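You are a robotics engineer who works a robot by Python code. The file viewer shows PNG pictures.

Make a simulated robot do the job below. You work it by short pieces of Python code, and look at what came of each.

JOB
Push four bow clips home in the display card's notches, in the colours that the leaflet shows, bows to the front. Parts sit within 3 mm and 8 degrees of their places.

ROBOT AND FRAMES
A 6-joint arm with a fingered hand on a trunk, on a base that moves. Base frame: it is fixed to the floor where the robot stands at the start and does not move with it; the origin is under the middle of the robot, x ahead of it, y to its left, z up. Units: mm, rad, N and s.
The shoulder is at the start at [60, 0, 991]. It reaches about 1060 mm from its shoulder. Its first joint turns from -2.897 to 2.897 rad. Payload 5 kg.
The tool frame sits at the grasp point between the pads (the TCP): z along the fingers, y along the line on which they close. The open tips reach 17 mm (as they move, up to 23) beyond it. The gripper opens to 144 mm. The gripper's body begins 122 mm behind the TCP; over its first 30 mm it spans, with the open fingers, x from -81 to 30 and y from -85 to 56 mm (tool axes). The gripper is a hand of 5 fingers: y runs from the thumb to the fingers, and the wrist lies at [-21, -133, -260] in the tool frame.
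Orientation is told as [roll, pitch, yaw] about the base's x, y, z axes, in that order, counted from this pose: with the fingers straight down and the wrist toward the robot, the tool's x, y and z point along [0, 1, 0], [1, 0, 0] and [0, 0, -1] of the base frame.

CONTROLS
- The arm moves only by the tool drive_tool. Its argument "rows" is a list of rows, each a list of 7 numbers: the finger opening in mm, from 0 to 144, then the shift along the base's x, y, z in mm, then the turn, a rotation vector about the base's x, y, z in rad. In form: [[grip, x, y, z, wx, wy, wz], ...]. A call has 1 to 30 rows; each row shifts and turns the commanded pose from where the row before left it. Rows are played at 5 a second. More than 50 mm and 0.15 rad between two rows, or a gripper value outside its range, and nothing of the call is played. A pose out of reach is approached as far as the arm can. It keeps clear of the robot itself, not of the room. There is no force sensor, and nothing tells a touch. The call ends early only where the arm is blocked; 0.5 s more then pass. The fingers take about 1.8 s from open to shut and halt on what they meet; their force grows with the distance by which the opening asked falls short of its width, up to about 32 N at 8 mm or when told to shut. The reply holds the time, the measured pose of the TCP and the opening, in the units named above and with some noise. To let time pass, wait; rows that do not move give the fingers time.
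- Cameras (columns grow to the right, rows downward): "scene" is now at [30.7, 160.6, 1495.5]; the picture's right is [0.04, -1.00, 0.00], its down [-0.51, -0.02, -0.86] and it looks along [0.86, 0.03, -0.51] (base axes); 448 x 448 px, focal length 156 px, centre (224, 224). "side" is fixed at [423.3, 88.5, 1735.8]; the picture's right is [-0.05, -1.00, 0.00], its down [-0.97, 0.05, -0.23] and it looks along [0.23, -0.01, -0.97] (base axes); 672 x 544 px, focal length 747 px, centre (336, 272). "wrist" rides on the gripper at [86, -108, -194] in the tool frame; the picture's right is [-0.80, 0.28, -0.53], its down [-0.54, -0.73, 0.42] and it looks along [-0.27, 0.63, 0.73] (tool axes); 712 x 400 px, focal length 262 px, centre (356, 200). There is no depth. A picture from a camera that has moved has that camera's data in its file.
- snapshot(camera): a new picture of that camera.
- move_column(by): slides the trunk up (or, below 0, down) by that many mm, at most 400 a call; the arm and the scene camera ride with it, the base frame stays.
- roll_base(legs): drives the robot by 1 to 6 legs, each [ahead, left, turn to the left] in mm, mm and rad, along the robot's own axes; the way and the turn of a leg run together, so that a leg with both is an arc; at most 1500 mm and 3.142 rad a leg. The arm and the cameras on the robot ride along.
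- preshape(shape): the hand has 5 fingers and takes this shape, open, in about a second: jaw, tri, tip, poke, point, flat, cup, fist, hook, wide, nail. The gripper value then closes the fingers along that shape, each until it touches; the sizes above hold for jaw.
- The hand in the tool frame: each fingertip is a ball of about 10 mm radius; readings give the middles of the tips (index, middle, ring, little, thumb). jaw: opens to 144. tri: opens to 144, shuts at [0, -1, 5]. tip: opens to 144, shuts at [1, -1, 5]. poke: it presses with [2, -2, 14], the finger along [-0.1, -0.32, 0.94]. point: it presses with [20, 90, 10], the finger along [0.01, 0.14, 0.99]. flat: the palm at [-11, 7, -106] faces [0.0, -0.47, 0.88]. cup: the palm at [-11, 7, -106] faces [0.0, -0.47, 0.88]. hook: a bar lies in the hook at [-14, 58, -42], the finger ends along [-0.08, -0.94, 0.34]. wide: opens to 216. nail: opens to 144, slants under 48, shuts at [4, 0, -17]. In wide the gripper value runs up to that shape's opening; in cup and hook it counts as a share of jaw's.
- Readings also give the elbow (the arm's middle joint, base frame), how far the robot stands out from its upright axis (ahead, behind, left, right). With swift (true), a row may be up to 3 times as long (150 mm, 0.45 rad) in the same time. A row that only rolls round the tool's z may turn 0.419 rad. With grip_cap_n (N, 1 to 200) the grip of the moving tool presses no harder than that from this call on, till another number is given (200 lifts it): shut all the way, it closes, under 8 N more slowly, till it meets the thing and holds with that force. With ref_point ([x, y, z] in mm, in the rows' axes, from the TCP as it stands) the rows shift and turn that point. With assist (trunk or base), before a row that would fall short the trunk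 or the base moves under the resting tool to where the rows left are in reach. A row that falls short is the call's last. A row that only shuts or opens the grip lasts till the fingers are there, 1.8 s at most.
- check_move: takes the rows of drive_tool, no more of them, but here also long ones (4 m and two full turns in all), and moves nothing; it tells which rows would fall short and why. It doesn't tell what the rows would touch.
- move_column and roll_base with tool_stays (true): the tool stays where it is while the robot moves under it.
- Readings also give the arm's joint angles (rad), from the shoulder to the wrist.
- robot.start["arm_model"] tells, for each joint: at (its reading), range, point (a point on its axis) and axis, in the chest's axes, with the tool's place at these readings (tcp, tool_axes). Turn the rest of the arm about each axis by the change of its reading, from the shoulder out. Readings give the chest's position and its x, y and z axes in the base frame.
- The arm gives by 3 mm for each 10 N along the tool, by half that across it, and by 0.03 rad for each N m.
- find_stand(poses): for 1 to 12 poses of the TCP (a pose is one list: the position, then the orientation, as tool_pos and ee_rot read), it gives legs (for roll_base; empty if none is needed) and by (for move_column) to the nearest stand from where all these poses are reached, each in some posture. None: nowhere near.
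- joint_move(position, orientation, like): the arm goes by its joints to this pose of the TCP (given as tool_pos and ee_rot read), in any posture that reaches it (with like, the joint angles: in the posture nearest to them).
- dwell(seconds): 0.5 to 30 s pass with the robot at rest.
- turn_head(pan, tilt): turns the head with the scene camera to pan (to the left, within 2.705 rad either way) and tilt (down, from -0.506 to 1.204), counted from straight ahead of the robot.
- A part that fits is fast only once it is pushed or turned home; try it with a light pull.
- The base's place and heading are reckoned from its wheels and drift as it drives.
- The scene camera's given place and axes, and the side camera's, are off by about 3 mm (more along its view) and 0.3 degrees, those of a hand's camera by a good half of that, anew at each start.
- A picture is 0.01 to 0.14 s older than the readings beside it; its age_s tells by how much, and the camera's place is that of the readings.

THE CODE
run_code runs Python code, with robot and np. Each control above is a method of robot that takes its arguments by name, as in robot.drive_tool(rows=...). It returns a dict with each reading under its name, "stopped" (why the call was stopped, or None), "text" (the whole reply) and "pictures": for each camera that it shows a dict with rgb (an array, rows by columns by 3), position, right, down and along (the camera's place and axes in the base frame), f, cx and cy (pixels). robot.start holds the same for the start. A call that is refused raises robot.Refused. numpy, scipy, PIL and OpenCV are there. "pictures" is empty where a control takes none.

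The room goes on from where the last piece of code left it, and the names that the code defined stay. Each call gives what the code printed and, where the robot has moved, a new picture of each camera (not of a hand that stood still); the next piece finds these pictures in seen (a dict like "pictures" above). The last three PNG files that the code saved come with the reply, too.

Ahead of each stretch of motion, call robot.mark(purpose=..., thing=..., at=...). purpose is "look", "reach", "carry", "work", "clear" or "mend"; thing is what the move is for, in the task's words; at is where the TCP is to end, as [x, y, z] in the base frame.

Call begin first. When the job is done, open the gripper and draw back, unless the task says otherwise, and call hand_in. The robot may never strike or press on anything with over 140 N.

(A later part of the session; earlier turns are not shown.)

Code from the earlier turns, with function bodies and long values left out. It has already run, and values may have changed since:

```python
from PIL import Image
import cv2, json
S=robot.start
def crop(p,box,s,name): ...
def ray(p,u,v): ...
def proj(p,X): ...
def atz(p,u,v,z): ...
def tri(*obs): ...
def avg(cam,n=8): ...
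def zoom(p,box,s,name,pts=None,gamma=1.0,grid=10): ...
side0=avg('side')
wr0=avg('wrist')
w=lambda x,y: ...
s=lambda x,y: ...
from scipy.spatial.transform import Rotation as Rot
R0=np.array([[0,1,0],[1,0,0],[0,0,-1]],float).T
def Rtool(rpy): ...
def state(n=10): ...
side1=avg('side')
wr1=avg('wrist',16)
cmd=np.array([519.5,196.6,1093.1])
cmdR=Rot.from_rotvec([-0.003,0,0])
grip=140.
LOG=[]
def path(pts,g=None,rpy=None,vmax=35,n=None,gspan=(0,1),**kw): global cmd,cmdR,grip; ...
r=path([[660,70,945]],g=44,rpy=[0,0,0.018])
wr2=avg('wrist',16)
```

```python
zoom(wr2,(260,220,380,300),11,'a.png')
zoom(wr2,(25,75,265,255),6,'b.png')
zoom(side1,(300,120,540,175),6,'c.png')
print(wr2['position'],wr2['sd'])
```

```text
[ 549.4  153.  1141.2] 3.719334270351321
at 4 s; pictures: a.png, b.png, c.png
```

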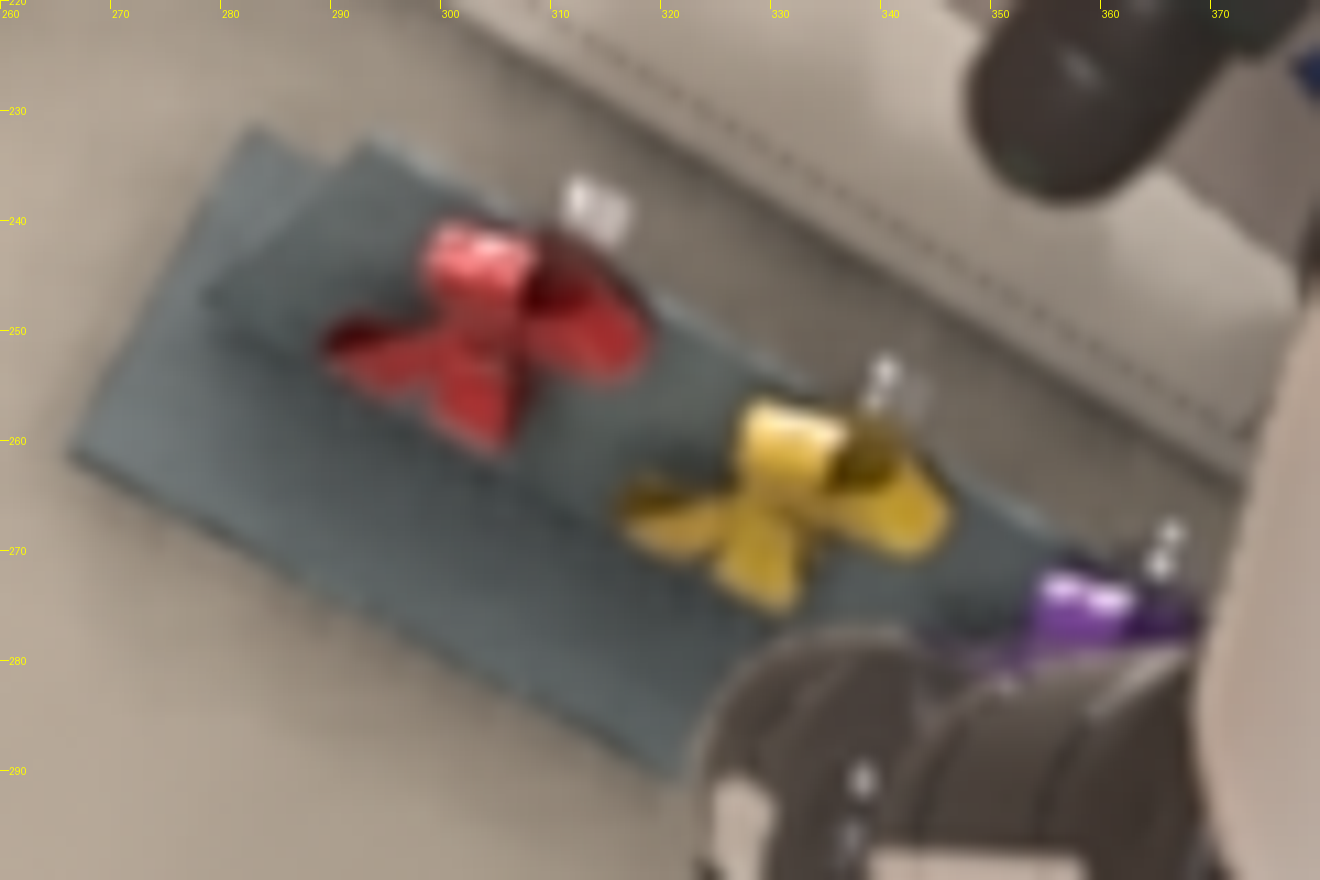

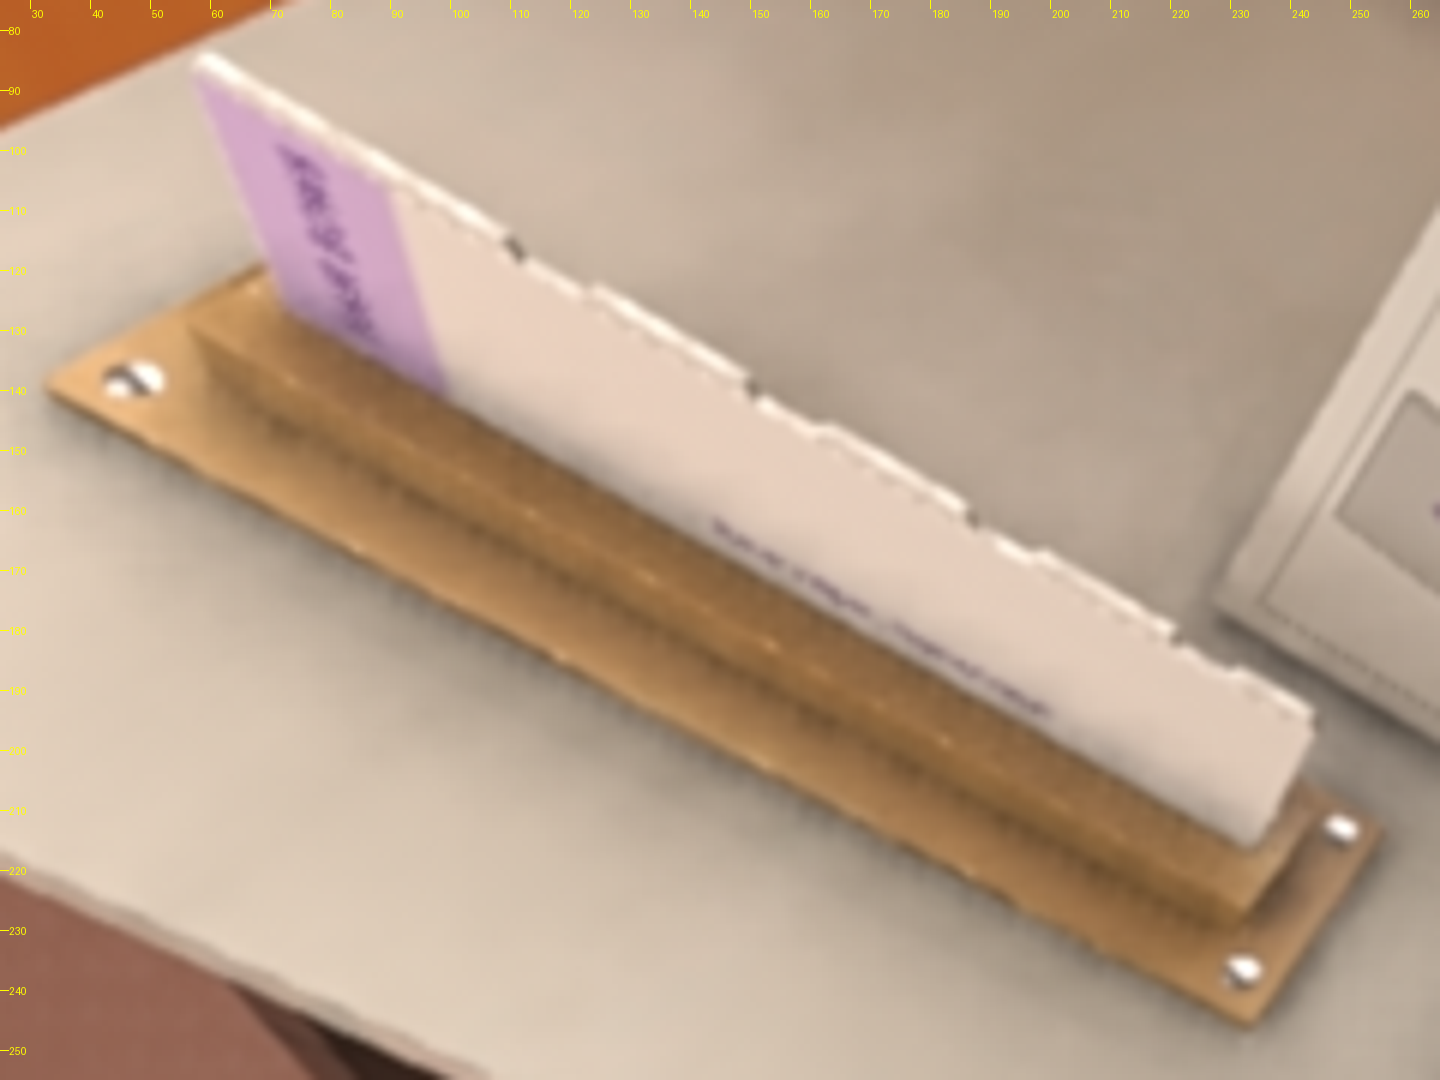

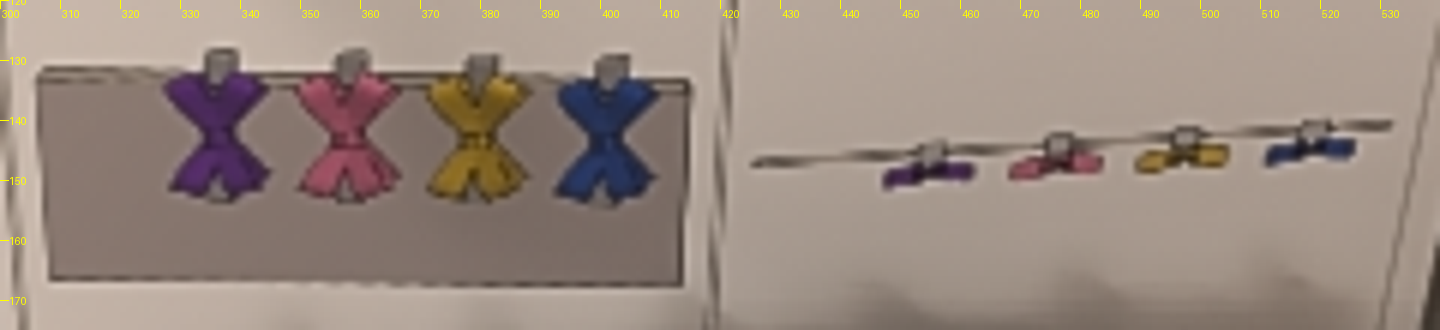

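```python
def camR(p): return np.array([p['right'],p['down'],p['along']]).T
def incam(r,p):
    R=Rtool(r['ee_rot']); return R.T@(p['position']-np.array(r['tool_pos'])), R.T@camR(p)
print(incam(S,S['pictures']['wrist']))
print(incam(r,r['pictures']['wrist']))
print(r['pictures']['wrist']['position'])
for i in range(5):
    q=robot.snapshot(camera='wrist');p=q['pictures']['wrist'];print(p['position'],p['along']*1000,p['right']*1000,p['age_s'],q['taken'],q['text'][:200])
```

```text
(array([  85.42, -109.1 , -194.86]), array([[-0.8 , -0.54, -0.26],
       [ 0.28, -0.73,  0.63],
       [-0.53,  0.42,  0.73]]))
Traceback (most recent call last):
  File "code9", line 6, in <module>
    print(incam(r,r['pictures']['wrist']))
                  ~~~~~~~~~~~~~^^^^^^^^^
KeyError: 'wrist'
at 4 s; pictures: none, as the robot has not moved
```

```python
print(r['pictures'].keys())
print(incam(r,wr2))
for i in range(5):
    q=robot.snapshot(camera='wrist');p=q['pictures']['wrist'];print(p['position'],p['along']*1000,p['right']*1000,p['age_s'],q['taken'],q['text'][:200])
print(seen['wrist']['position'])
```

```text
dict_keys([])
(array([  84.96, -110.15, -195.93]), array([[-0.8 , -0.54, -0.27],
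       [ 0.29, -0.73,  0.63],
       [-0.53,  0.42,  0.73]]))
[ 549.4  153.  1141.2] [ 629.7 -256.  -733.4] [ 296.8 -793.3  531.7] 0.023  taken
[ 549.4  153.  1141.2] [ 629.7 -256.  -733.4] [ 296.8 -793.3  531.7] 0.023  taken
[ 549.4  153.  1141.2] [ 629.7 -256.  -733.4] [ 296.8 -793.3  531.7] 0.023  taken
[ 549.4  153.  1141.2] [ 629.7 -256.  -733.4] [ 296.8 -793.3  531.7] 0.023  taken
[ 549.4  153.  1141.2] [ 629.7 -256.  -733.4] [ 296.8 -793.3  531.7] 0.023  taken
[ 549.4  153.  1141.2]
at 4 s; pictures: none, as the robot has not moved
```

```python
zoom(wr1,(205,150,285,210),16,'a.png',grid=5)
zoom(wr1,(280,185,380,265),13,'b.png',grid=5)
zoom(wr2,(150,135,265,255),10,'c.png',grid=5)
```

```text
at 4 s; pictures: a.png, b.png, c.png
```

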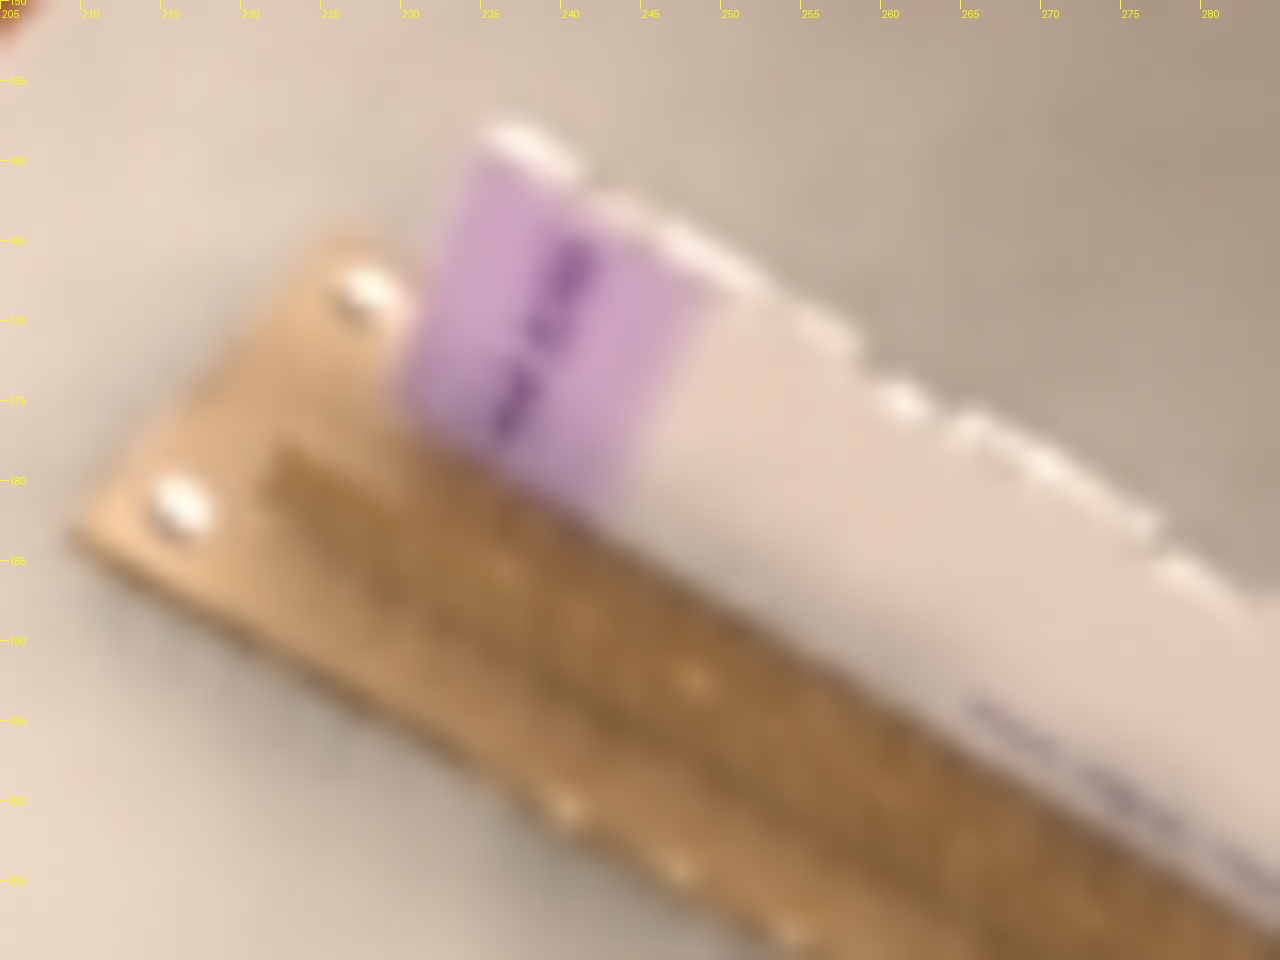

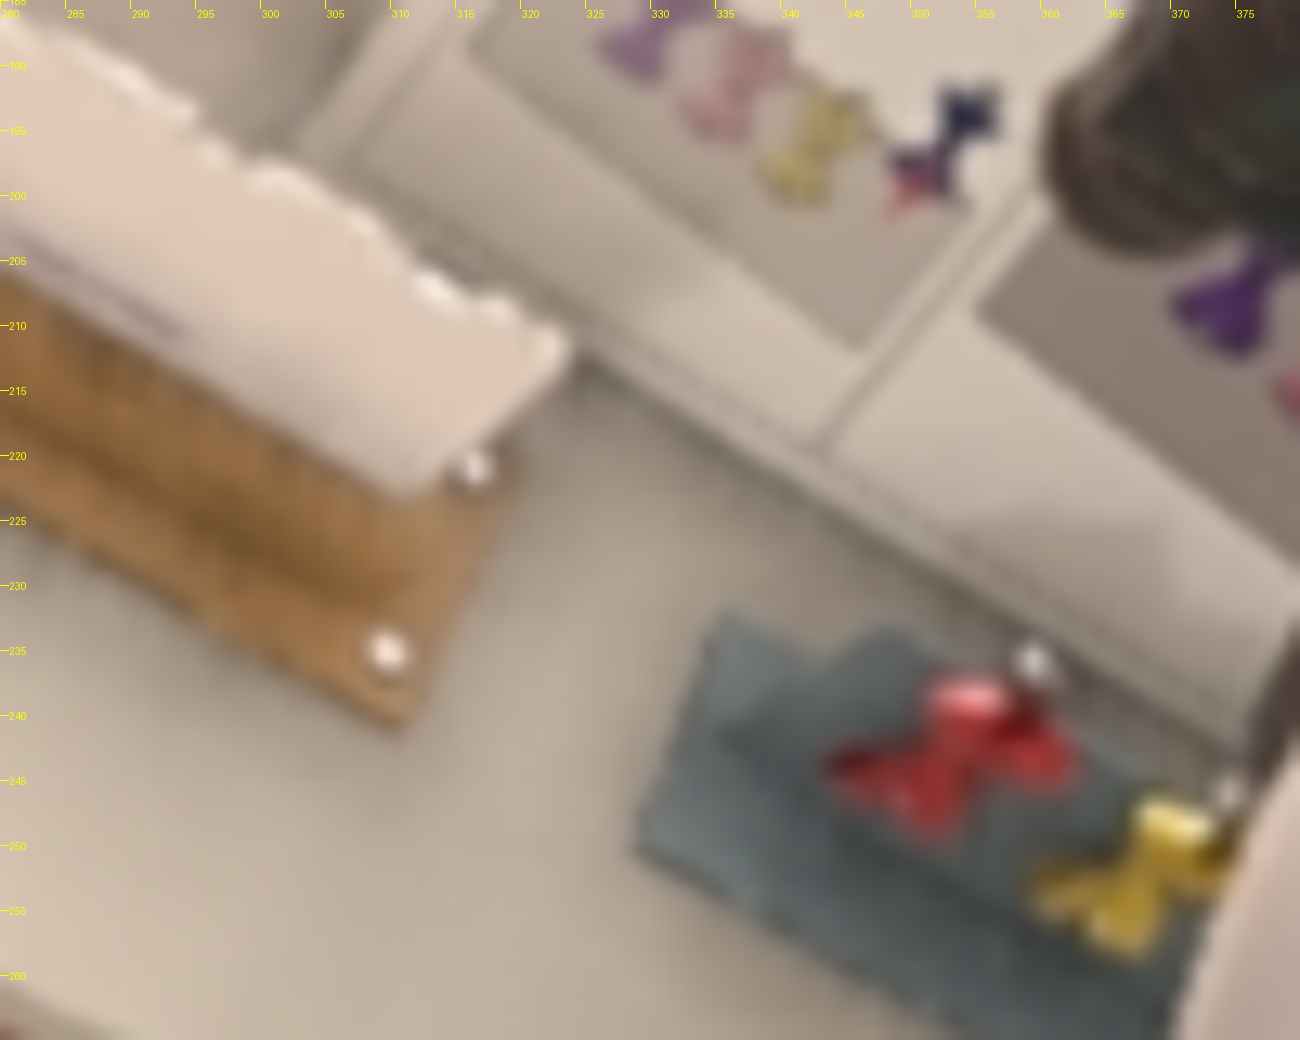

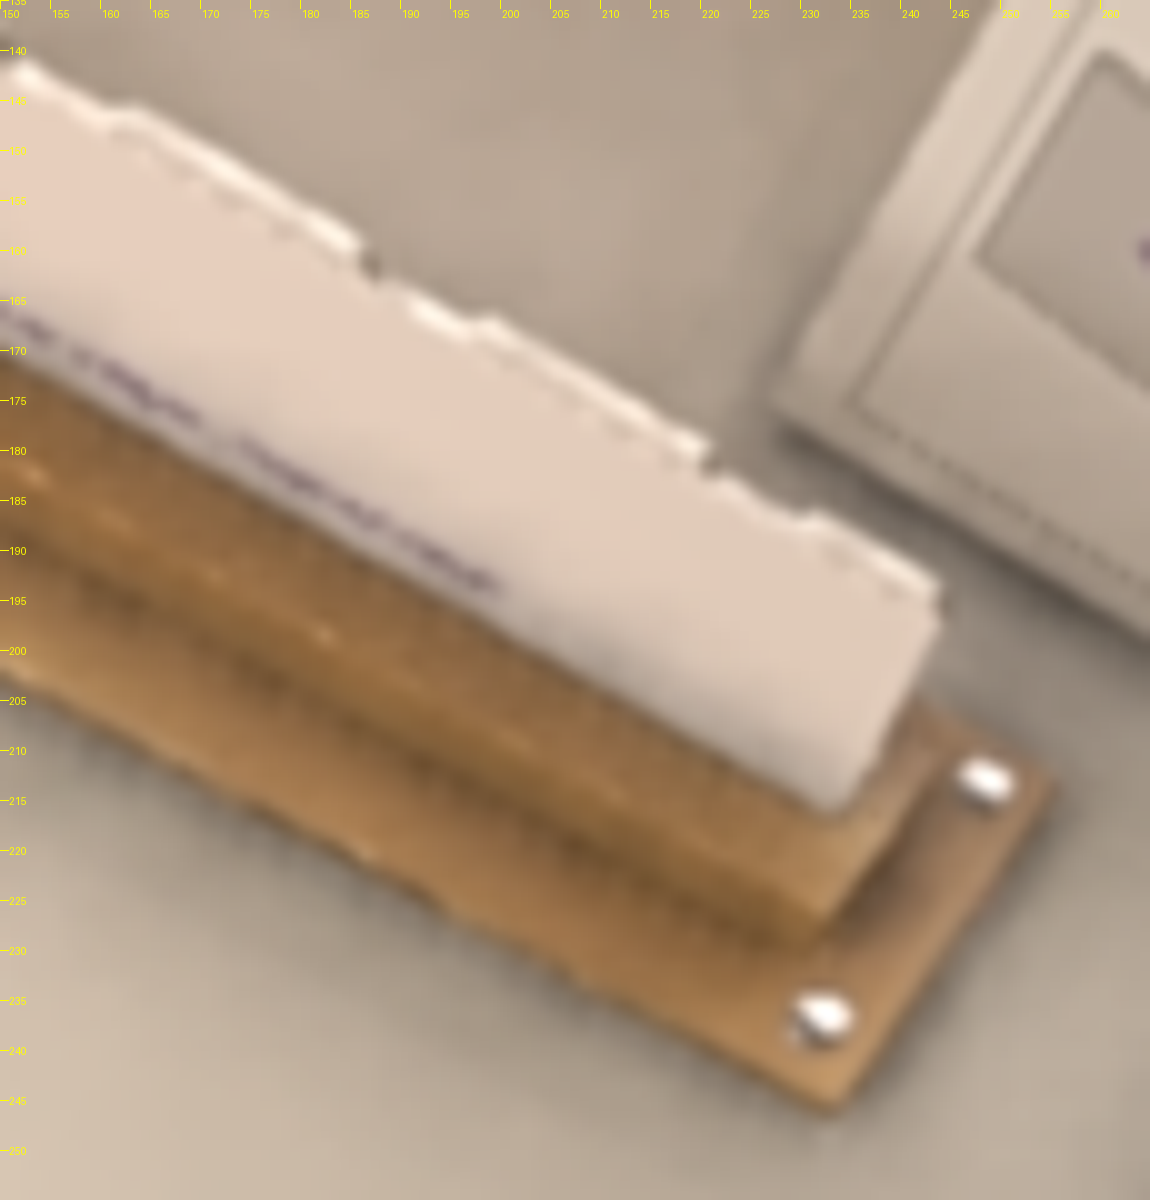

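```python
from scipy.optimize import least_squares
from scipy.ndimage import map_coordinates, gaussian_filter
V={'side':side1,'w1':wr1,'w2':wr2}
OBS={
'cTL':{'side':(95.1,229.3),'w2':(58.3,85),'w1':(235.7,158.3)},
'cTR':{'side':(249.1,219.3),'w2':(243.8,194.3),'w1':(324,211.6)},
'cBL':{'side':(109.4,244),'w2':(72.5,127),'w1':(229.3,175.6)},
'cBR':{'side':(255.4,234.7),'w2':(233.6,216.8),'w1':(311,223.3)},
'pBR':{'side':(130.6,242.7),'w2':(100,141.7),'w1':(242.6,182.8)},
'sFL':{'side':(103.4,261.1),'w2':(47.2,138.5),'w1':(216.2,182)},
'sBR':{'side':(265.1,221.3),'w2':(248.5,213.3),'w1':(316.3,221.2)},
'sFR':{'side':(266.3,250.6),'w2':(232.1,237),'w1':(309.6,235.3)},
'bFR':{'side':(273.1,256.7),'w2':(233.5,246.2),'w1':(310.8,241.7)},
'bFL':{'side':(98.6,267.6),'w2':(32.5,139.2),'w1':(209.3,183)},
'rFL':{'side':(307.5,252.3),'w2':(266.3,261.2),'w1':(328.5,250.2)},
'rBL':{'side':(305.5,217),'w2':(282.7,231.3),'w1':(335.3,231.7)},
'red':{'side':(328.4,216),'w2':(314.3,239),'w1':(359.6,236)},
}
def rect(p,O,U,W,nu,nw,res):
    a,b=np.meshgrid(np.arange(nu)*res,np.arange(nw)*res)
    X=np.array(O)+a[...,None]*np.array(U)+b[...,None]*np.array(W)
    uv=proj(p,X)-0.5
    img=np.stack([map_coordinates(p['rgb'][...,c].astype(float),[uv[...,1],uv[...,0]],order=3,cval=0) for c in range(3)],-1)
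    return img,X
def sv(img,name): Image.fromarray(np.clip(img,0,255).astype(np.uint8)).save(name)
LU=np.array([0.017,-1,0]);LW=np.array([-0.5,-0.0085,-0.866]);LO=np.array([764+150,230,780+260.])
ims=[rect(V[k],LO,LU,LW,440,310,1.0)[0] for k in V]
sv(np.hstack(ims),'a.png')
for k,o in OBS.items(): print(k,tri(*[(V[v],*uv) for v,uv in o.items()]))
```

```text
cTL (array([700.76, 370.17, 858.43]), [array([-0.25,  2.25]), array([ 3.48, -0.37]), array([-0.17, -0.54])])
cTR (array([705.14, 180.89, 858.97]), [array([0.29, 1.32]), array([ 1.51, -1.06]), array([-0.49, -0.12])])
cBL (array([698.28, 369.76, 798.9 ]), [array([0.07, 2.52]), array([ 3.18, -0.91]), array([-0.27, -0.58])])
cBR (array([704.49, 180.03, 794.52]), [array([0.2, 1.2]), array([ 1.18, -1.21]), array([-0.34,  0.09])])
pBR (array([699.12, 341.93, 799.66]), [array([0.16, 2.01]), array([ 2.46, -1.08]), array([-0.33, -0.32])])
sFL (array([679.73, 382.19, 783.29]), [array([-0.2 ,  2.64]), array([ 3.46, -1.33]), array([-0.08, -0.33])])
sBR (array([727.58, 168.01, 777.14]), [array([0.39, 1.31]), array([ 1.07, -0.76]), array([-0.38, -0.26])])
sFR (array([686.19, 167.42, 779.  ]), [array([0.37, 1.38]), array([ 0.99, -1.48]), array([-0.25,  0.08])])
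bFR (array([677.39, 158.65, 775.66]), [array([0.59, 2.02]), array([ 1.22, -1.11]), array([-0.28, -0.55])])
bFL (array([672.06, 390.08, 780.5 ]), [array([-0.91,  2.6 ]), array([ 3.61, -0.94]), array([ 0.32, -0.24])])
rFL (array([681.66, 112.46, 774.82]), [array([0.85, 1.8 ]), array([ 0.56, -1.51]), array([-0.15, -0.26])])
rBL (array([732.99, 113.65, 772.74]), [array([0.46, 0.83]), array([ 0.42, -0.89]), array([-0.21,  0.03])])
red (array([709.15,  83.12, 847.65]), [array([0.48, 0.54]), array([-0.05, -1.16]), array([-0.02,  0.27])])
at 4 s; pictures: a.png
```

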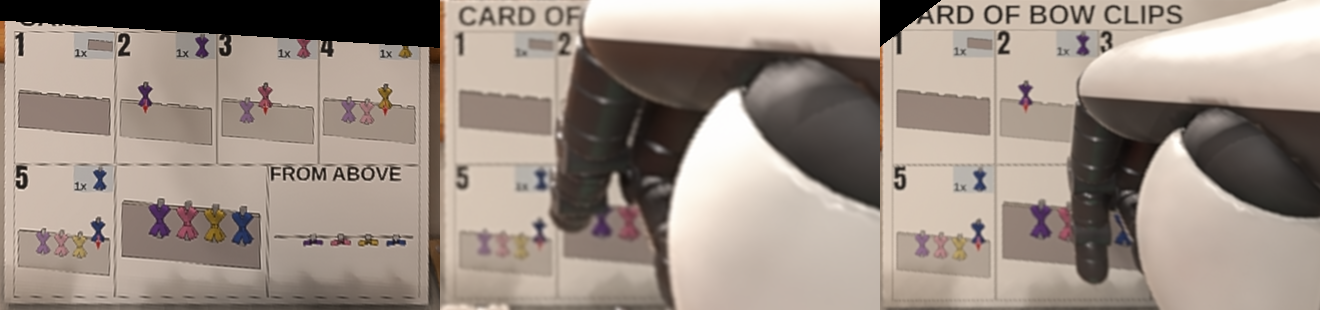

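```python
def gray(img): return img.mean(-1).astype(np.float32)
def match(ref,img,c,h=14,s=9):
    x,y=c
    T=ref[y-h:y+h+1,x-h:x+h+1]; 
    if y-h-s<0 or x-h-s<0: return None
    I=img[y-h-s:y+h+s+1,x-h-s:x+h+s+1]
    if I.shape!=(2*(h+s)+1,)*2: return None
    M=cv2.matchTemplate(I,T,cv2.TM_CCOEFF_NORMED)
    j,i=np.unravel_index(M.argmax(),M.shape)
    if not(0<i<2*s and 0<j<2*s): return None
    dx=0.5*(M[j,i-1]-M[j,i+1])/(M[j,i-1]-2*M[j,i]+M[j,i+1]);dy=0.5*(M[j-1,i]-M[j+1,i])/(M[j-1,i]-2*M[j,i]+M[j+1,i])
    return np.array([i-s+dx,j-s+dy]),M[j,i]
LO=np.array([764+150,250,780+260.])
FE={'L1':(41,45),'L1x':(108,52),'Lc1':(42,92),'Lc2':(42,124),'Lc3':(126,132),'L2':(143,45),'L2b':(165,97),'L2x':(215,48),'L5':(41,178),'L5x':(112,182),'L5a':(62,242),'L5b':(100,243),'L5c':(118,233),'Lp':(180,216),'Lq':(143,203),'Lr':(142,260),'L3':(242,45),'L3b':(285,97),'Lk':(208,218),'Ly':(235,222),'Lb':(262,224),'LF':(305,175),'LA':(385,175),'Lt':(335,242),'Lu':(415,242),'L4':(405,97)}
def leaf(v):
    ref=gaussian_filter(gray(rect(V['side'],LO,LU,LW,480,330,1.0)[0]),1.0)
    img=gray(rect(V[v],LO,LU,LW,480,330,1.0)[0])
    out=[]
    for k,c in FE.items():
        m=match(ref,img,c)
        if m is None or m[1]<0.85: continue
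        X0=LO+c[0]*LU+c[1]*LW; X1=X0+m[0][0]*LU+m[0][1]*LW
        OBS.setdefault(k,{})['side']=tuple(proj(V['side'],X0)); OBS[k][v]=tuple(proj(V[v],X1)); out.append((k,np.round(m[0],1).tolist(),round(float(m[1]),2)))
    print(v,out)
leaf('w1');leaf('w2')
def corr(p,d):
    q=dict(p);C=camR(p);q['position']=p['position']+C@d[:3]
    C2=C@Rot.from_rotvec(d[3:6]).as_matrix();q['right'],q['down'],q['along']=C2.T
    return q
def projk(p,X,k):
    uv=proj(p,X);n=(uv-[p['cx'],p['cy']])/p['f'];r2=(n**2).sum(-1,keepdims=True)
    return n*(1+k*r2)*p['f']+[p['cx'],p['cy']]
def BA(sv_t=0.3,sv_r=0.001,sk=1e-4,verbose=True):
    names=[k for k in OBS if len(OBS[k])>1];ws=[v for v in V if v!='side']
    X0=np.array([tri(*[(V[v],*uv) for v,uv in OBS[k].items()])[0] for k in names])
    n0=14+6*len(ws)
    def cams(x):
        c={'side':corr(V['side'],x[:6])}
        for i,v in enumerate(ws): c[v]=corr(V[v],x[6:12]+x[14+6*i:20+6*i])
        return c
    idx={v:[i for i,k in enumerate(names) if v in OBS[k]] for v in V}
    uvs={v:np.array([OBS[names[i]][v] for i in idx[v]]) for v in V}
    def f(x):
        c=cams(x);X=x[n0:].reshape(-1,3);res=[]
        for v in V:
            if idx[v]: res.append(((projk(c[v],X[idx[v]],x[12] if v=='side' else x[13])-uvs[v])/0.35).ravel())
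        res+= [x[:6]/[3,3,6,.005,.005,.005],x[6:12]/[1.7,1.7,3,.003,.003,.003],x[12:14]/sk,x[14:n0]/np.tile([sv_t]*3+[sv_r]*3,len(ws))]
        return np.concatenate(res)
    s=least_squares(f,np.r_[np.zeros(n0),X0.ravel()],x_scale='jac',loss='soft_l1',f_scale=2)
    x=s.x;c=cams(x);X=dict(zip(names,x[n0:].reshape(-1,3)))
    print('cost',s.cost,'side',x[:3],x[3:6]*1000,'wrist',x[6:9],x[9:12]*1000,'k',x[12:14]*100)
    for i,v in enumerate(ws): print(v,x[14+6*i:17+6*i],x[17+6*i:20+6*i]*1000)
    if verbose:
        for k in names:
            if k[0]!='L' or verbose>1: print(k,X[k],{v:np.round(projk(c[v],X[k],x[12] if v=='side' else x[13])-uv,1).tolist() for v,uv in OBS[k].items()})
    return x,c,X
x,C,X=BA(verbose=2)
x,C,X=BA(sk=0.05)
```

```text
w1 [('L1', [0.2, -0.6], 0.98), ('L1x', [0.7, -0.8], 0.97), ('Lc1', [0.7, -0.1], 0.99), ('Lc2', [0.8, -0.1], 0.99), ('L2', [0.3, -0.8], 0.85), ('L5', [0.9, 0.5], 0.97), ('L5x', [1.4, 0.1], 0.98), ('L5a', [1.3, 1.3], 0.95), ('L5b', [1.8, 0.5], 0.95), ('L5c', [1.5, 0.7], 0.93), ('Lr', [1.9, 0.2], 0.94)]
w2 [('L1x', [-0.9, -1.9], 0.99), ('Lc1', [-1.9, -0.8], 0.99), ('Lc2', [-1.7, -0.3], 0.99), ('Lc3', [-0.0, -0.1], 0.99), ('L2', [-0.2, -2.2], 0.98), ('L2b', [0.4, -1.3], 0.98), ('L2x', [1.0, -2.2], 0.98), ('L5', [-1.6, 0.9], 0.97), ('L5x', [-0.1, 0.7], 0.99), ('L5a', [-0.9, 2.4], 0.97), ('L5b', [0.1, 1.8], 0.98), ('L5c', [0.2, 1.6], 0.99), ('Lp', [1.2, 0.8], 0.99), ('Lq', [0.5, 1.3], 0.98), ('Lr', [0.6, 1.7], 0.97)]
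cost 14.287505620642017 side [-0.08  0.31  2.16] [-3.94  0.65 -3.65] wrist [ 0.18 -0.1  -0.18] [-2.09  1.82  2.08] k [0. 0.]
w1 [ 0.03  0.1  -0.04] [-0.55  0.23 -0.24]
w2 [-0.02 -0.11  0.04] [ 0.31 -0.04  0.47]
cTL [696.84 366.89 863.42] {'side': [0.1, -0.2], 'w2': [-0.1, 0.1], 'w1': [-0.0, -0.1]}
cTR [699.71 180.09 866.18] {'side': [-0.1, 0.1], 'w2': [0.2, -0.1], 'w1': [-0.1, 0.1]}
cBL [694.26 366.57 804.65] {'side': [0.3, 0.1], 'w2': [0.0, -0.1], 'w1': [-0.2, -0.2]}
cBR [698.92 179.06 802.97] {'side': [-0.1, -0.1], 'w2': [0.0, -0.0], 'w1': [0.1, 0.3]}
pBR [695.07 338.99 805.28] {'side': [0.4, -0.3], 'w2': [-0.2, -0.1], 'w1': [-0.2, 0.1]}
sFL [675.96 378.89 788.91] {'side': [-0.0, 0.2], 'w2': [0.1, -0.2], 'w1': [-0.1, 0.1]}
sBR [721.49 167.37 786.45] {'side': [-0.1, 0.0], 'w2': [0.1, 0.1], 'w1': [-0.0, -0.1]}
sFR [681.34 166.65 786.75] {'side': [0.0, -0.1], 'w2': [-0.1, -0.1], 'w1': [0.1, 0.3]}
bFR [673.31 158.28 782.53] {'side': [0.0, 0.2], 'w2': [0.2, 0.1], 'w1': [-0.1, -0.5]}
bFL [668.33 386.46 786.68] {'side': [-0.7, 0.1], 'w2': [0.1, 0.1], 'w1': [0.5, 0.2]}
rFL [677.34 112.59 781.83] {'side': [0.3, 0.3], 'w2': [-0.1, -0.2], 'w1': [0.0, -0.2]}
rBL [726.63 113.86 782.17] {'side': [-0.1, -0.2], 'w2': [-0.1, 0.1], 'w1': [0.2, 0.1]}
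red [703.55  83.76 855.14] {'side': [-0.1, -0.3], 'w2': [-0.2, 0.1], 'w1': [0.4, 0.4]}
L1 [ 882.47  207.64 1007.27] {'side': [-0.0, -0.0], 'w1': [0.0, 0.0]}
L1x [ 880.27  141.53 1001.48] {'side': [-0.0, -0.0], 'w1': [-0.0, 0.0], 'w2': [0.0, 0.0]}
Lc1 [859.11 206.1  967.23] {'side': [-0.0, 0.0], 'w1': [-0.0, -0.1], 'w2': [0.0, 0.0]}
Lc2 [843.13 205.73 940.19] {'side': [-0.0, 0.0], 'w1': [-0.0, -0.0], 'w2': [0.1, 0.0]}
L2 [ 884.54  107.1  1007.38] {'side': [-0.0, -0.0], 'w1': [0.1, 0.1], 'w2': [-0.1, 0.0]}
L5 [816.51 206.19 893.8 ] {'side': [-0.0, 0.0], 'w1': [-0.0, -0.0], 'w2': [0.0, 0.0]}
L5x [815.99 136.06 890.39] {'side': [0.0, 0.0], 'w1': [-0.1, -0.0], 'w2': [0.0, -0.0]}
L5a [785.42 184.81 838.6 ] {'side': [-0.0, 0.0], 'w1': [-0.0, -0.1], 'w2': [0.0, 0.0]}
L5b [785.18 147.15 839.06] {'side': [0.1, 0.0], 'w1': [-0.0, -0.0], 'w2': [-0.0, -0.0]}
L5c [790.88 129.63 846.73] {'side': [-0.0, 0.0], 'w1': [0.0, -0.1], 'w2': [0.0, 0.0]}
Lr [777.64 105.73 824.67] {'side': [-0.1, -0.0], 'w1': [-0.1, -0.0], 'w2': [0.1, 0.1]}
Lc3 [841.35 122.81 932.53] {'side': [0.1, 0.0], 'w2': [-0.0, -0.0]}
L2b [859.18  84.79 963.04] {'side': [0.0, 0.0], 'w2': [-0.0, -0.0]}
L2x [ 884.51   35.98 1004.79] {'side': [0.1, 0.0], 'w2': [-0.0, -0.1]}
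Lp [800.46  68.68 861.61] {'side': [-0.0, -0.0], 'w2': [0.0, 0.0]}
Lq [806.64 105.26 871.51] {'side': [0.1, 0.0], 'w2': [-0.0, -0.1]}
cost 14.22165719988754 side [-0.39  0.29  2.17] [-3.87  0.98 -3.31] wrist [ 0.26 -0.04 -0.12] [-1.96  1.56  2.15] k [0.2  0.12]
w1 [ 0.03  0.11 -0.04] [-0.56  0.24 -0.2 ]
w2 [-0.02 -0.11  0.04] [ 0.33 -0.07  0.44]
cTL [697.22 366.97 862.86] {'side': [0.1, -0.2], 'w2': [-0.1, 0.1], 'w1': [-0.0, -0.1]}
cTR [699.91 180.09 865.86] {'side': [-0.1, 0.1], 'w2': [0.2, -0.1], 'w1': [-0.2, 0.1]}
cBL [694.63 366.65 804.06] {'side': [0.3, 0.1], 'w2': [0.0, -0.1], 'w1': [-0.2, -0.2]}
cBR [699.13 179.06 802.59] {'side': [-0.1, -0.1], 'w2': [0.0, -0.0], 'w1': [0.0, 0.3]}
pBR [695.39 339.06 804.76] {'side': [0.4, -0.3], 'w2': [-0.2, -0.1], 'w1': [-0.2, 0.1]}
sFL [676.37 379.   788.2 ] {'side': [-0.0, 0.2], 'w2': [0.1, -0.2], 'w1': [-0.1, 0.1]}
sBR [721.72 167.37 786.04] {'side': [-0.1, 0.0], 'w2': [0.1, 0.1], 'w1': [-0.0, -0.1]}
sFR [681.53 166.65 786.38] {'side': [0.0, -0.1], 'w2': [-0.1, -0.1], 'w1': [0.0, 0.3]}
bFR [673.49 158.28 782.19] {'side': [0.0, 0.3], 'w2': [0.2, 0.0], 'w1': [-0.1, -0.5]}
bFL [668.75 386.58 785.94] {'side': [-0.7, 0.0], 'w2': [0.0, 0.1], 'w1': [0.5, 0.2]}
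rFL [677.51 112.57 781.51] {'side': [0.3, 0.3], 'w2': [-0.1, -0.3], 'w1': [0.0, -0.2]}
rBL [726.85 113.83 781.79] {'side': [-0.1, -0.2], 'w2': [-0.1, 0.1], 'w1': [0.2, 0.1]}
red [703.67  83.74 854.93] {'side': [-0.1, -0.3], 'w2': [-0.3, 0.1], 'w1': [0.4, 0.4]}
at 4 s; pictures: none, as the robot has not moved
```

```python
CONS=[('cTL','cTR',2,.3),('cBL','cBR',2,.5),('pBR','cBR',2,.5),('sFL','sBR',2,.4),('sFR','sBR',2,.4),('bFR','bFL',2,.7),('rFL','rBL',2,.6),('cBL','cTL',1,.5),('cBR','cTR',1,.5)]
def BA(sv_t=0.3,sv_r=0.001,verbose=True):
    names=[k for k in OBS if len(OBS[k])>1];ws=[v for v in V if v!='side']
    X0=np.array([tri(*[(V[v],*uv) for v,uv in OBS[k].items()])[0] for k in names])
    n0=12+6*len(ws)
    def cams(x):
        c={'side':corr(V['side'],x[:6])}
        for i,v in enumerate(ws): c[v]=corr(V[v],x[6:12]+x[12+6*i:18+6*i])
        return c
    idx={v:[i for i,k in enumerate(names) if v in OBS[k]] for v in V}
    uvs={v:np.array([OBS[names[i]][v] for i in idx[v]]) for v in V}
    wt={v:np.array([0.2 if names[i][0]=='L' else 0.35 for i in idx[v]])[:,None] for v in V}
    cs=[(names.index(a),names.index(b),k,s) for a,b,k,s in CONS if a in names and b in names]
    def f(x):
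        c=cams(x);X=x[n0:].reshape(-1,3);res=[]
        for v in V:
            if idx[v]: res.append(((proj(c[v],X[idx[v]])-uvs[v])/wt[v]).ravel())
        res+= [x[:6]/[3,3,6,.005,.005,.005],x[6:12]/[1.7,1.7,3,.003,.003,.003],x[12:n0]/np.tile([sv_t]*3+[sv_r]*3,len(ws))]
        res.append([(X[a,k]-X[b,k])/s for a,b,k,s in cs])
        return np.concatenate(res)
    s=least_squares(f,np.r_[np.zeros(n0),X0.ravel()],x_scale='jac',loss='soft_l1',f_scale=2)
    x=s.x;c=cams(x);X=dict(zip(names,x[n0:].reshape(-1,3)))
    cov=np.linalg.inv(s.jac.T@s.jac);sd=dict(zip(names,np.sqrt(np.diag(cov))[n0:].reshape(-1,3)))
    print('cost',s.cost,'side',x[:3],x[3:6]*1000,'wrist',x[6:9],x[9:12]*1000)
    for i,v in enumerate(ws): print(v,x[12+6*i:15+6*i],x[15+6*i:18+6*i]*1000)
    if verbose:
        for k in names:
            if k[0]!='L' or verbose>1: print(k,X[k],sd[k],{v:np.round(proj(c[v],X[k])-uv,1).tolist() for v,uv in OBS[k].items()})
    return x,c,X
x,C,X=BA()
heads={'red':(328.4,216),'yellow':(362.3,213.8),'purple':(396.1,211.6),'green':(430,209.4),'blue':(464,207.3),'pink':(498,205.3)}
for k,uv in heads.items(): print(k,atz(C['side'],*uv,X['red'][2]))
```

```text
cost 20.067424144920572 side [-0.15  0.03  2.29] [-4.36  0.54 -2.98] wrist [ 0.17 -0.02 -0.3 ] [-1.88  2.01  2.46]
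w1 [ 0.04  0.12 -0.04] [-0.54  0.23 -0.22]
w2 [-0.04 -0.12  0.04] [ 0.33 -0.01  0.49]
cTL [696.64 366.58 864.17] [2.44 1.95 2.67] {'side': [0.3, -0.1], 'w2': [-0.2, -0.1], 'w1': [0.1, -0.1]}
cTR [700.6  180.08 864.25] [2.36 1.87 2.68] {'side': [0.2, -0.1], 'w2': [0.3, 0.2], 'w1': [-0.4, 0.2]}
cBL [694.33 366.61 804.75] [2.51 1.97 2.8 ] {'side': [0.3, 0.1], 'w2': [0.0, -0.1], 'w1': [-0.3, -0.2]}
cBR [698.27 179.27 804.73] [2.44 1.92 2.81] {'side': [-0.3, -0.1], 'w2': [-0.2, -0.2], 'w1': [0.2, 0.3]}
pBR [695.35 339.28 804.8 ] [2.5  1.97 2.83] {'side': [0.4, -0.3], 'w2': [-0.1, -0.0], 'w1': [-0.4, 0.1]}
sFL [676.24 379.25 788.37] [2.54 2.04 2.88] {'side': [-0.1, 0.2], 'w2': [0.2, -0.1], 'w1': [-0.2, 0.1]}
sBR [720.72 167.39 788.3 ] [2.52 1.97 2.89] {'side': [-0.1, 0.1], 'w2': [0.0, 0.1], 'w1': [0.2, -0.1]}
sFR [680.82 166.7  788.28] [2.45 1.95 2.91] {'side': [-0.0, -0.1], 'w2': [-0.1, -0.1], 'w1': [0.2, 0.3]}
bFR [672.26 158.35 785.71] [2.46 1.96 2.98] {'side': [-0.1, 0.4], 'w2': [0.1, 0.0], 'w1': [0.2, -0.6]}
bFL [668.66 386.97 785.93] [2.55 2.07 2.94] {'side': [-0.8, 0.0], 'w2': [0.1, 0.2], 'w1': [0.2, 0.2]}
rFL [677.04 112.74 782.67] [2.5  2.   3.25] {'side': [0.3, 0.2], 'w2': [-0.1, -0.2], 'w1': [0.1, -0.2]}
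rBL [726.39 113.96 782.69] [2.61 2.01 3.25] {'side': [-0.1, -0.2], 'w2': [-0.2, 0.2], 'w1': [0.2, 0.2]}
red [703.28  83.9  855.66] [2.49 1.95 3.16] {'side': [-0.1, -0.3], 'w2': [-0.3, 0.1], 'w1': [0.4, 0.4]}
red [702.83  83.76 855.66]
yellow [703.71  41.98 855.66]
purple [704.61   0.25 855.66]
green [705.49 -41.66 855.66]
blue [706.24 -83.75 855.66]
pink [ 706.87 -125.89  855.66]
at 4 s; pictures: none, as the robot has not moved
```

```python
def tips(r):
    R=Rtool(r['ee_rot']);return [np.array(r['tool_pos'])+R@np.array(r['fingertips'][i]) for i in (0,4)]
print([proj(wr2,t) for t in tips(r)],[proj(C['w2'],t) for t in tips(r)])
r2=r
robot.mark(purpose='reach',thing='purple bow clip',at=[701,0,843])
r=r3=path([[694,12,905],[701,0.3,880]],g=42,rpy=[0,0,0.021])
wr3=avg('wrist',16)
print(incam(r,wr3)[0])
zoom(wr3,(210,190,390,320),8,'a.png',pts=[proj(wr3,t) for t in tips(r)])
```

```text
[array([357.42, 228.6 ]), array([336.09, 289.7 ])] [array([356.85, 228.31]), array([335.7 , 289.38])]
cmd [701.    0.3 880. ] meas [701.4, -0.6, 879.4] [0.008, 0.002, 0.027] gap 42.1 stopped None t 5.6
  tips [1.0, 30.8, 6.2] [0.0, -31.4, 3.7]
[  87.76 -110.11 -195.68]
at 6 s; pictures: scene, wrist, side, a.png
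```

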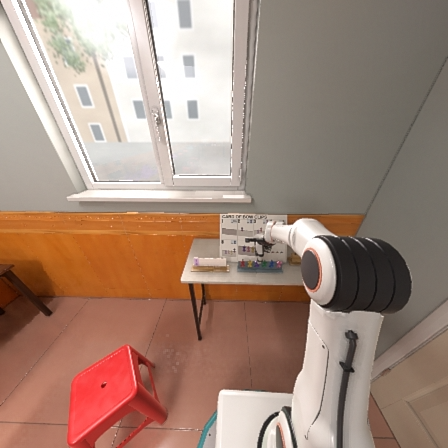

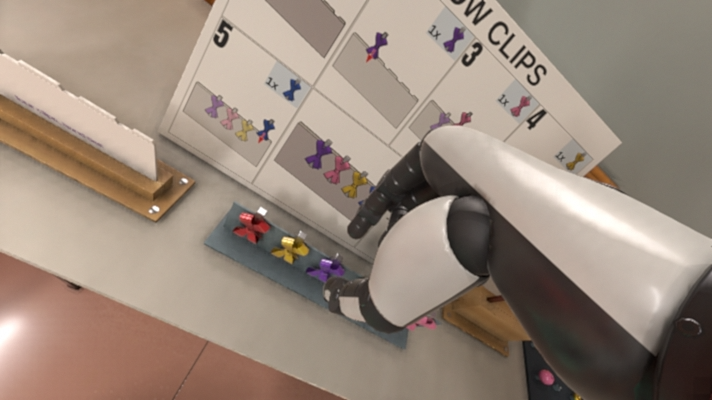

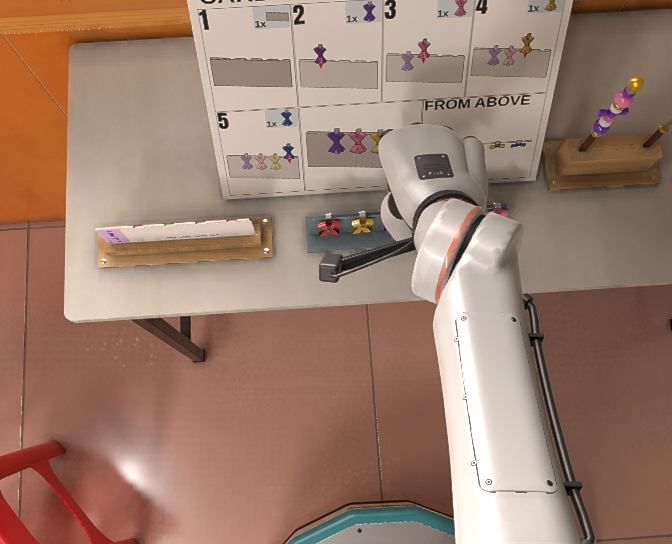

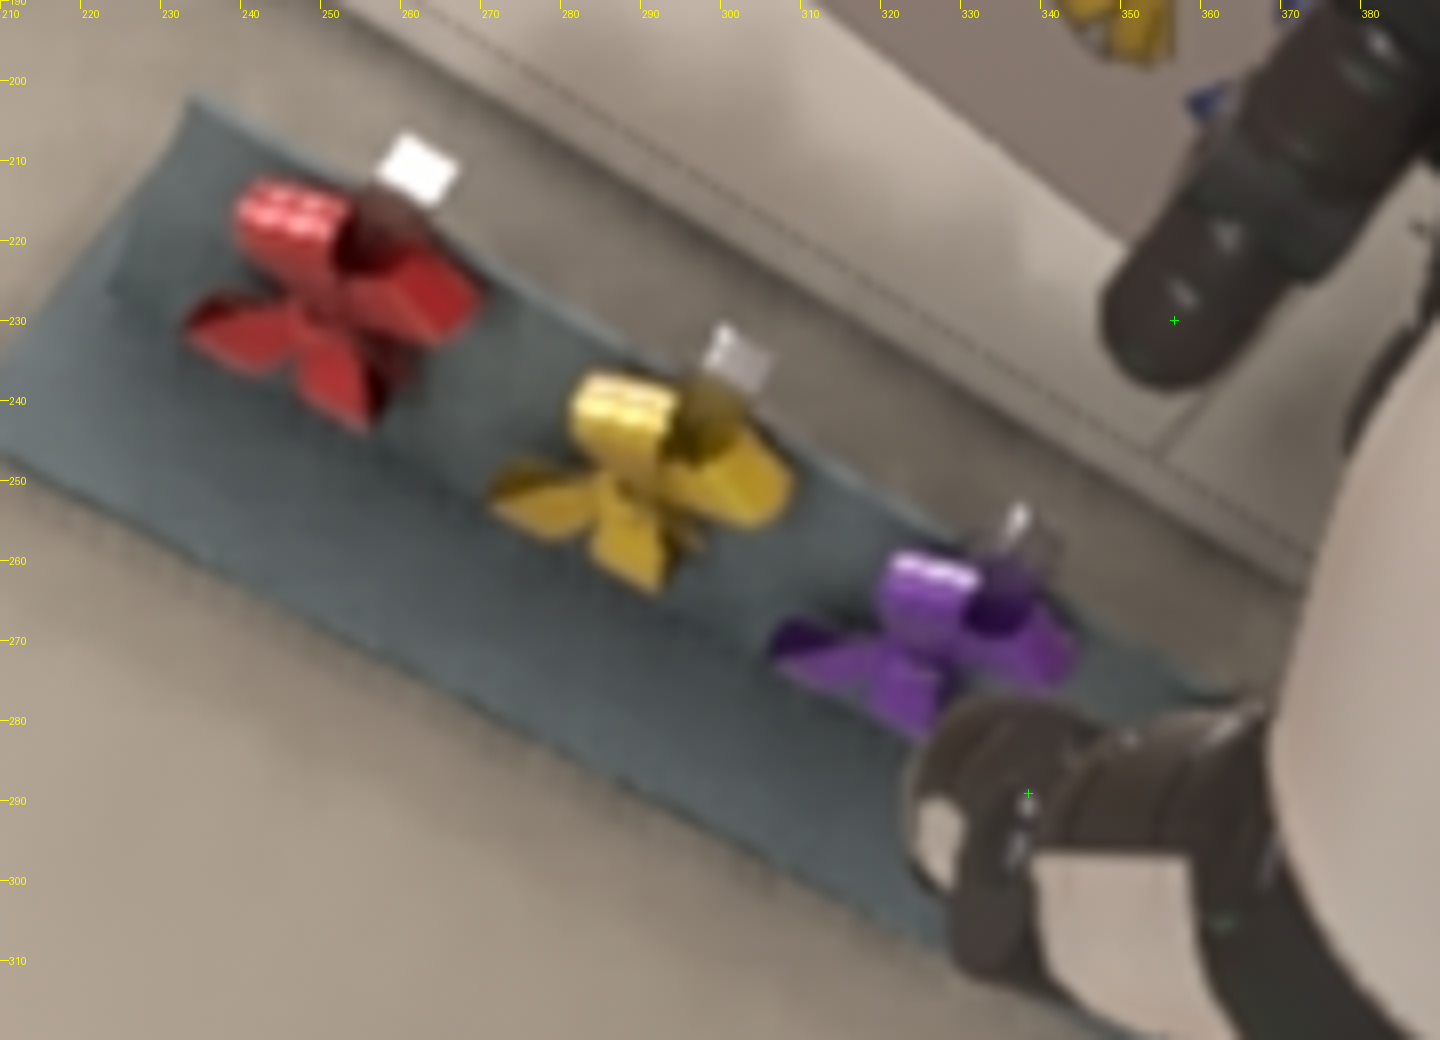

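```python
zoom(wr3,(90,105,240,255),8,'a.png',grid=5)
zoom(wr3,(225,195,315,270),15,'b.png',grid=5)
zoom(wr3,(0,40,130,140),10,'c.png',grid=5)
```

```text
at 6 s; pictures: a.png, b.png, c.png
```

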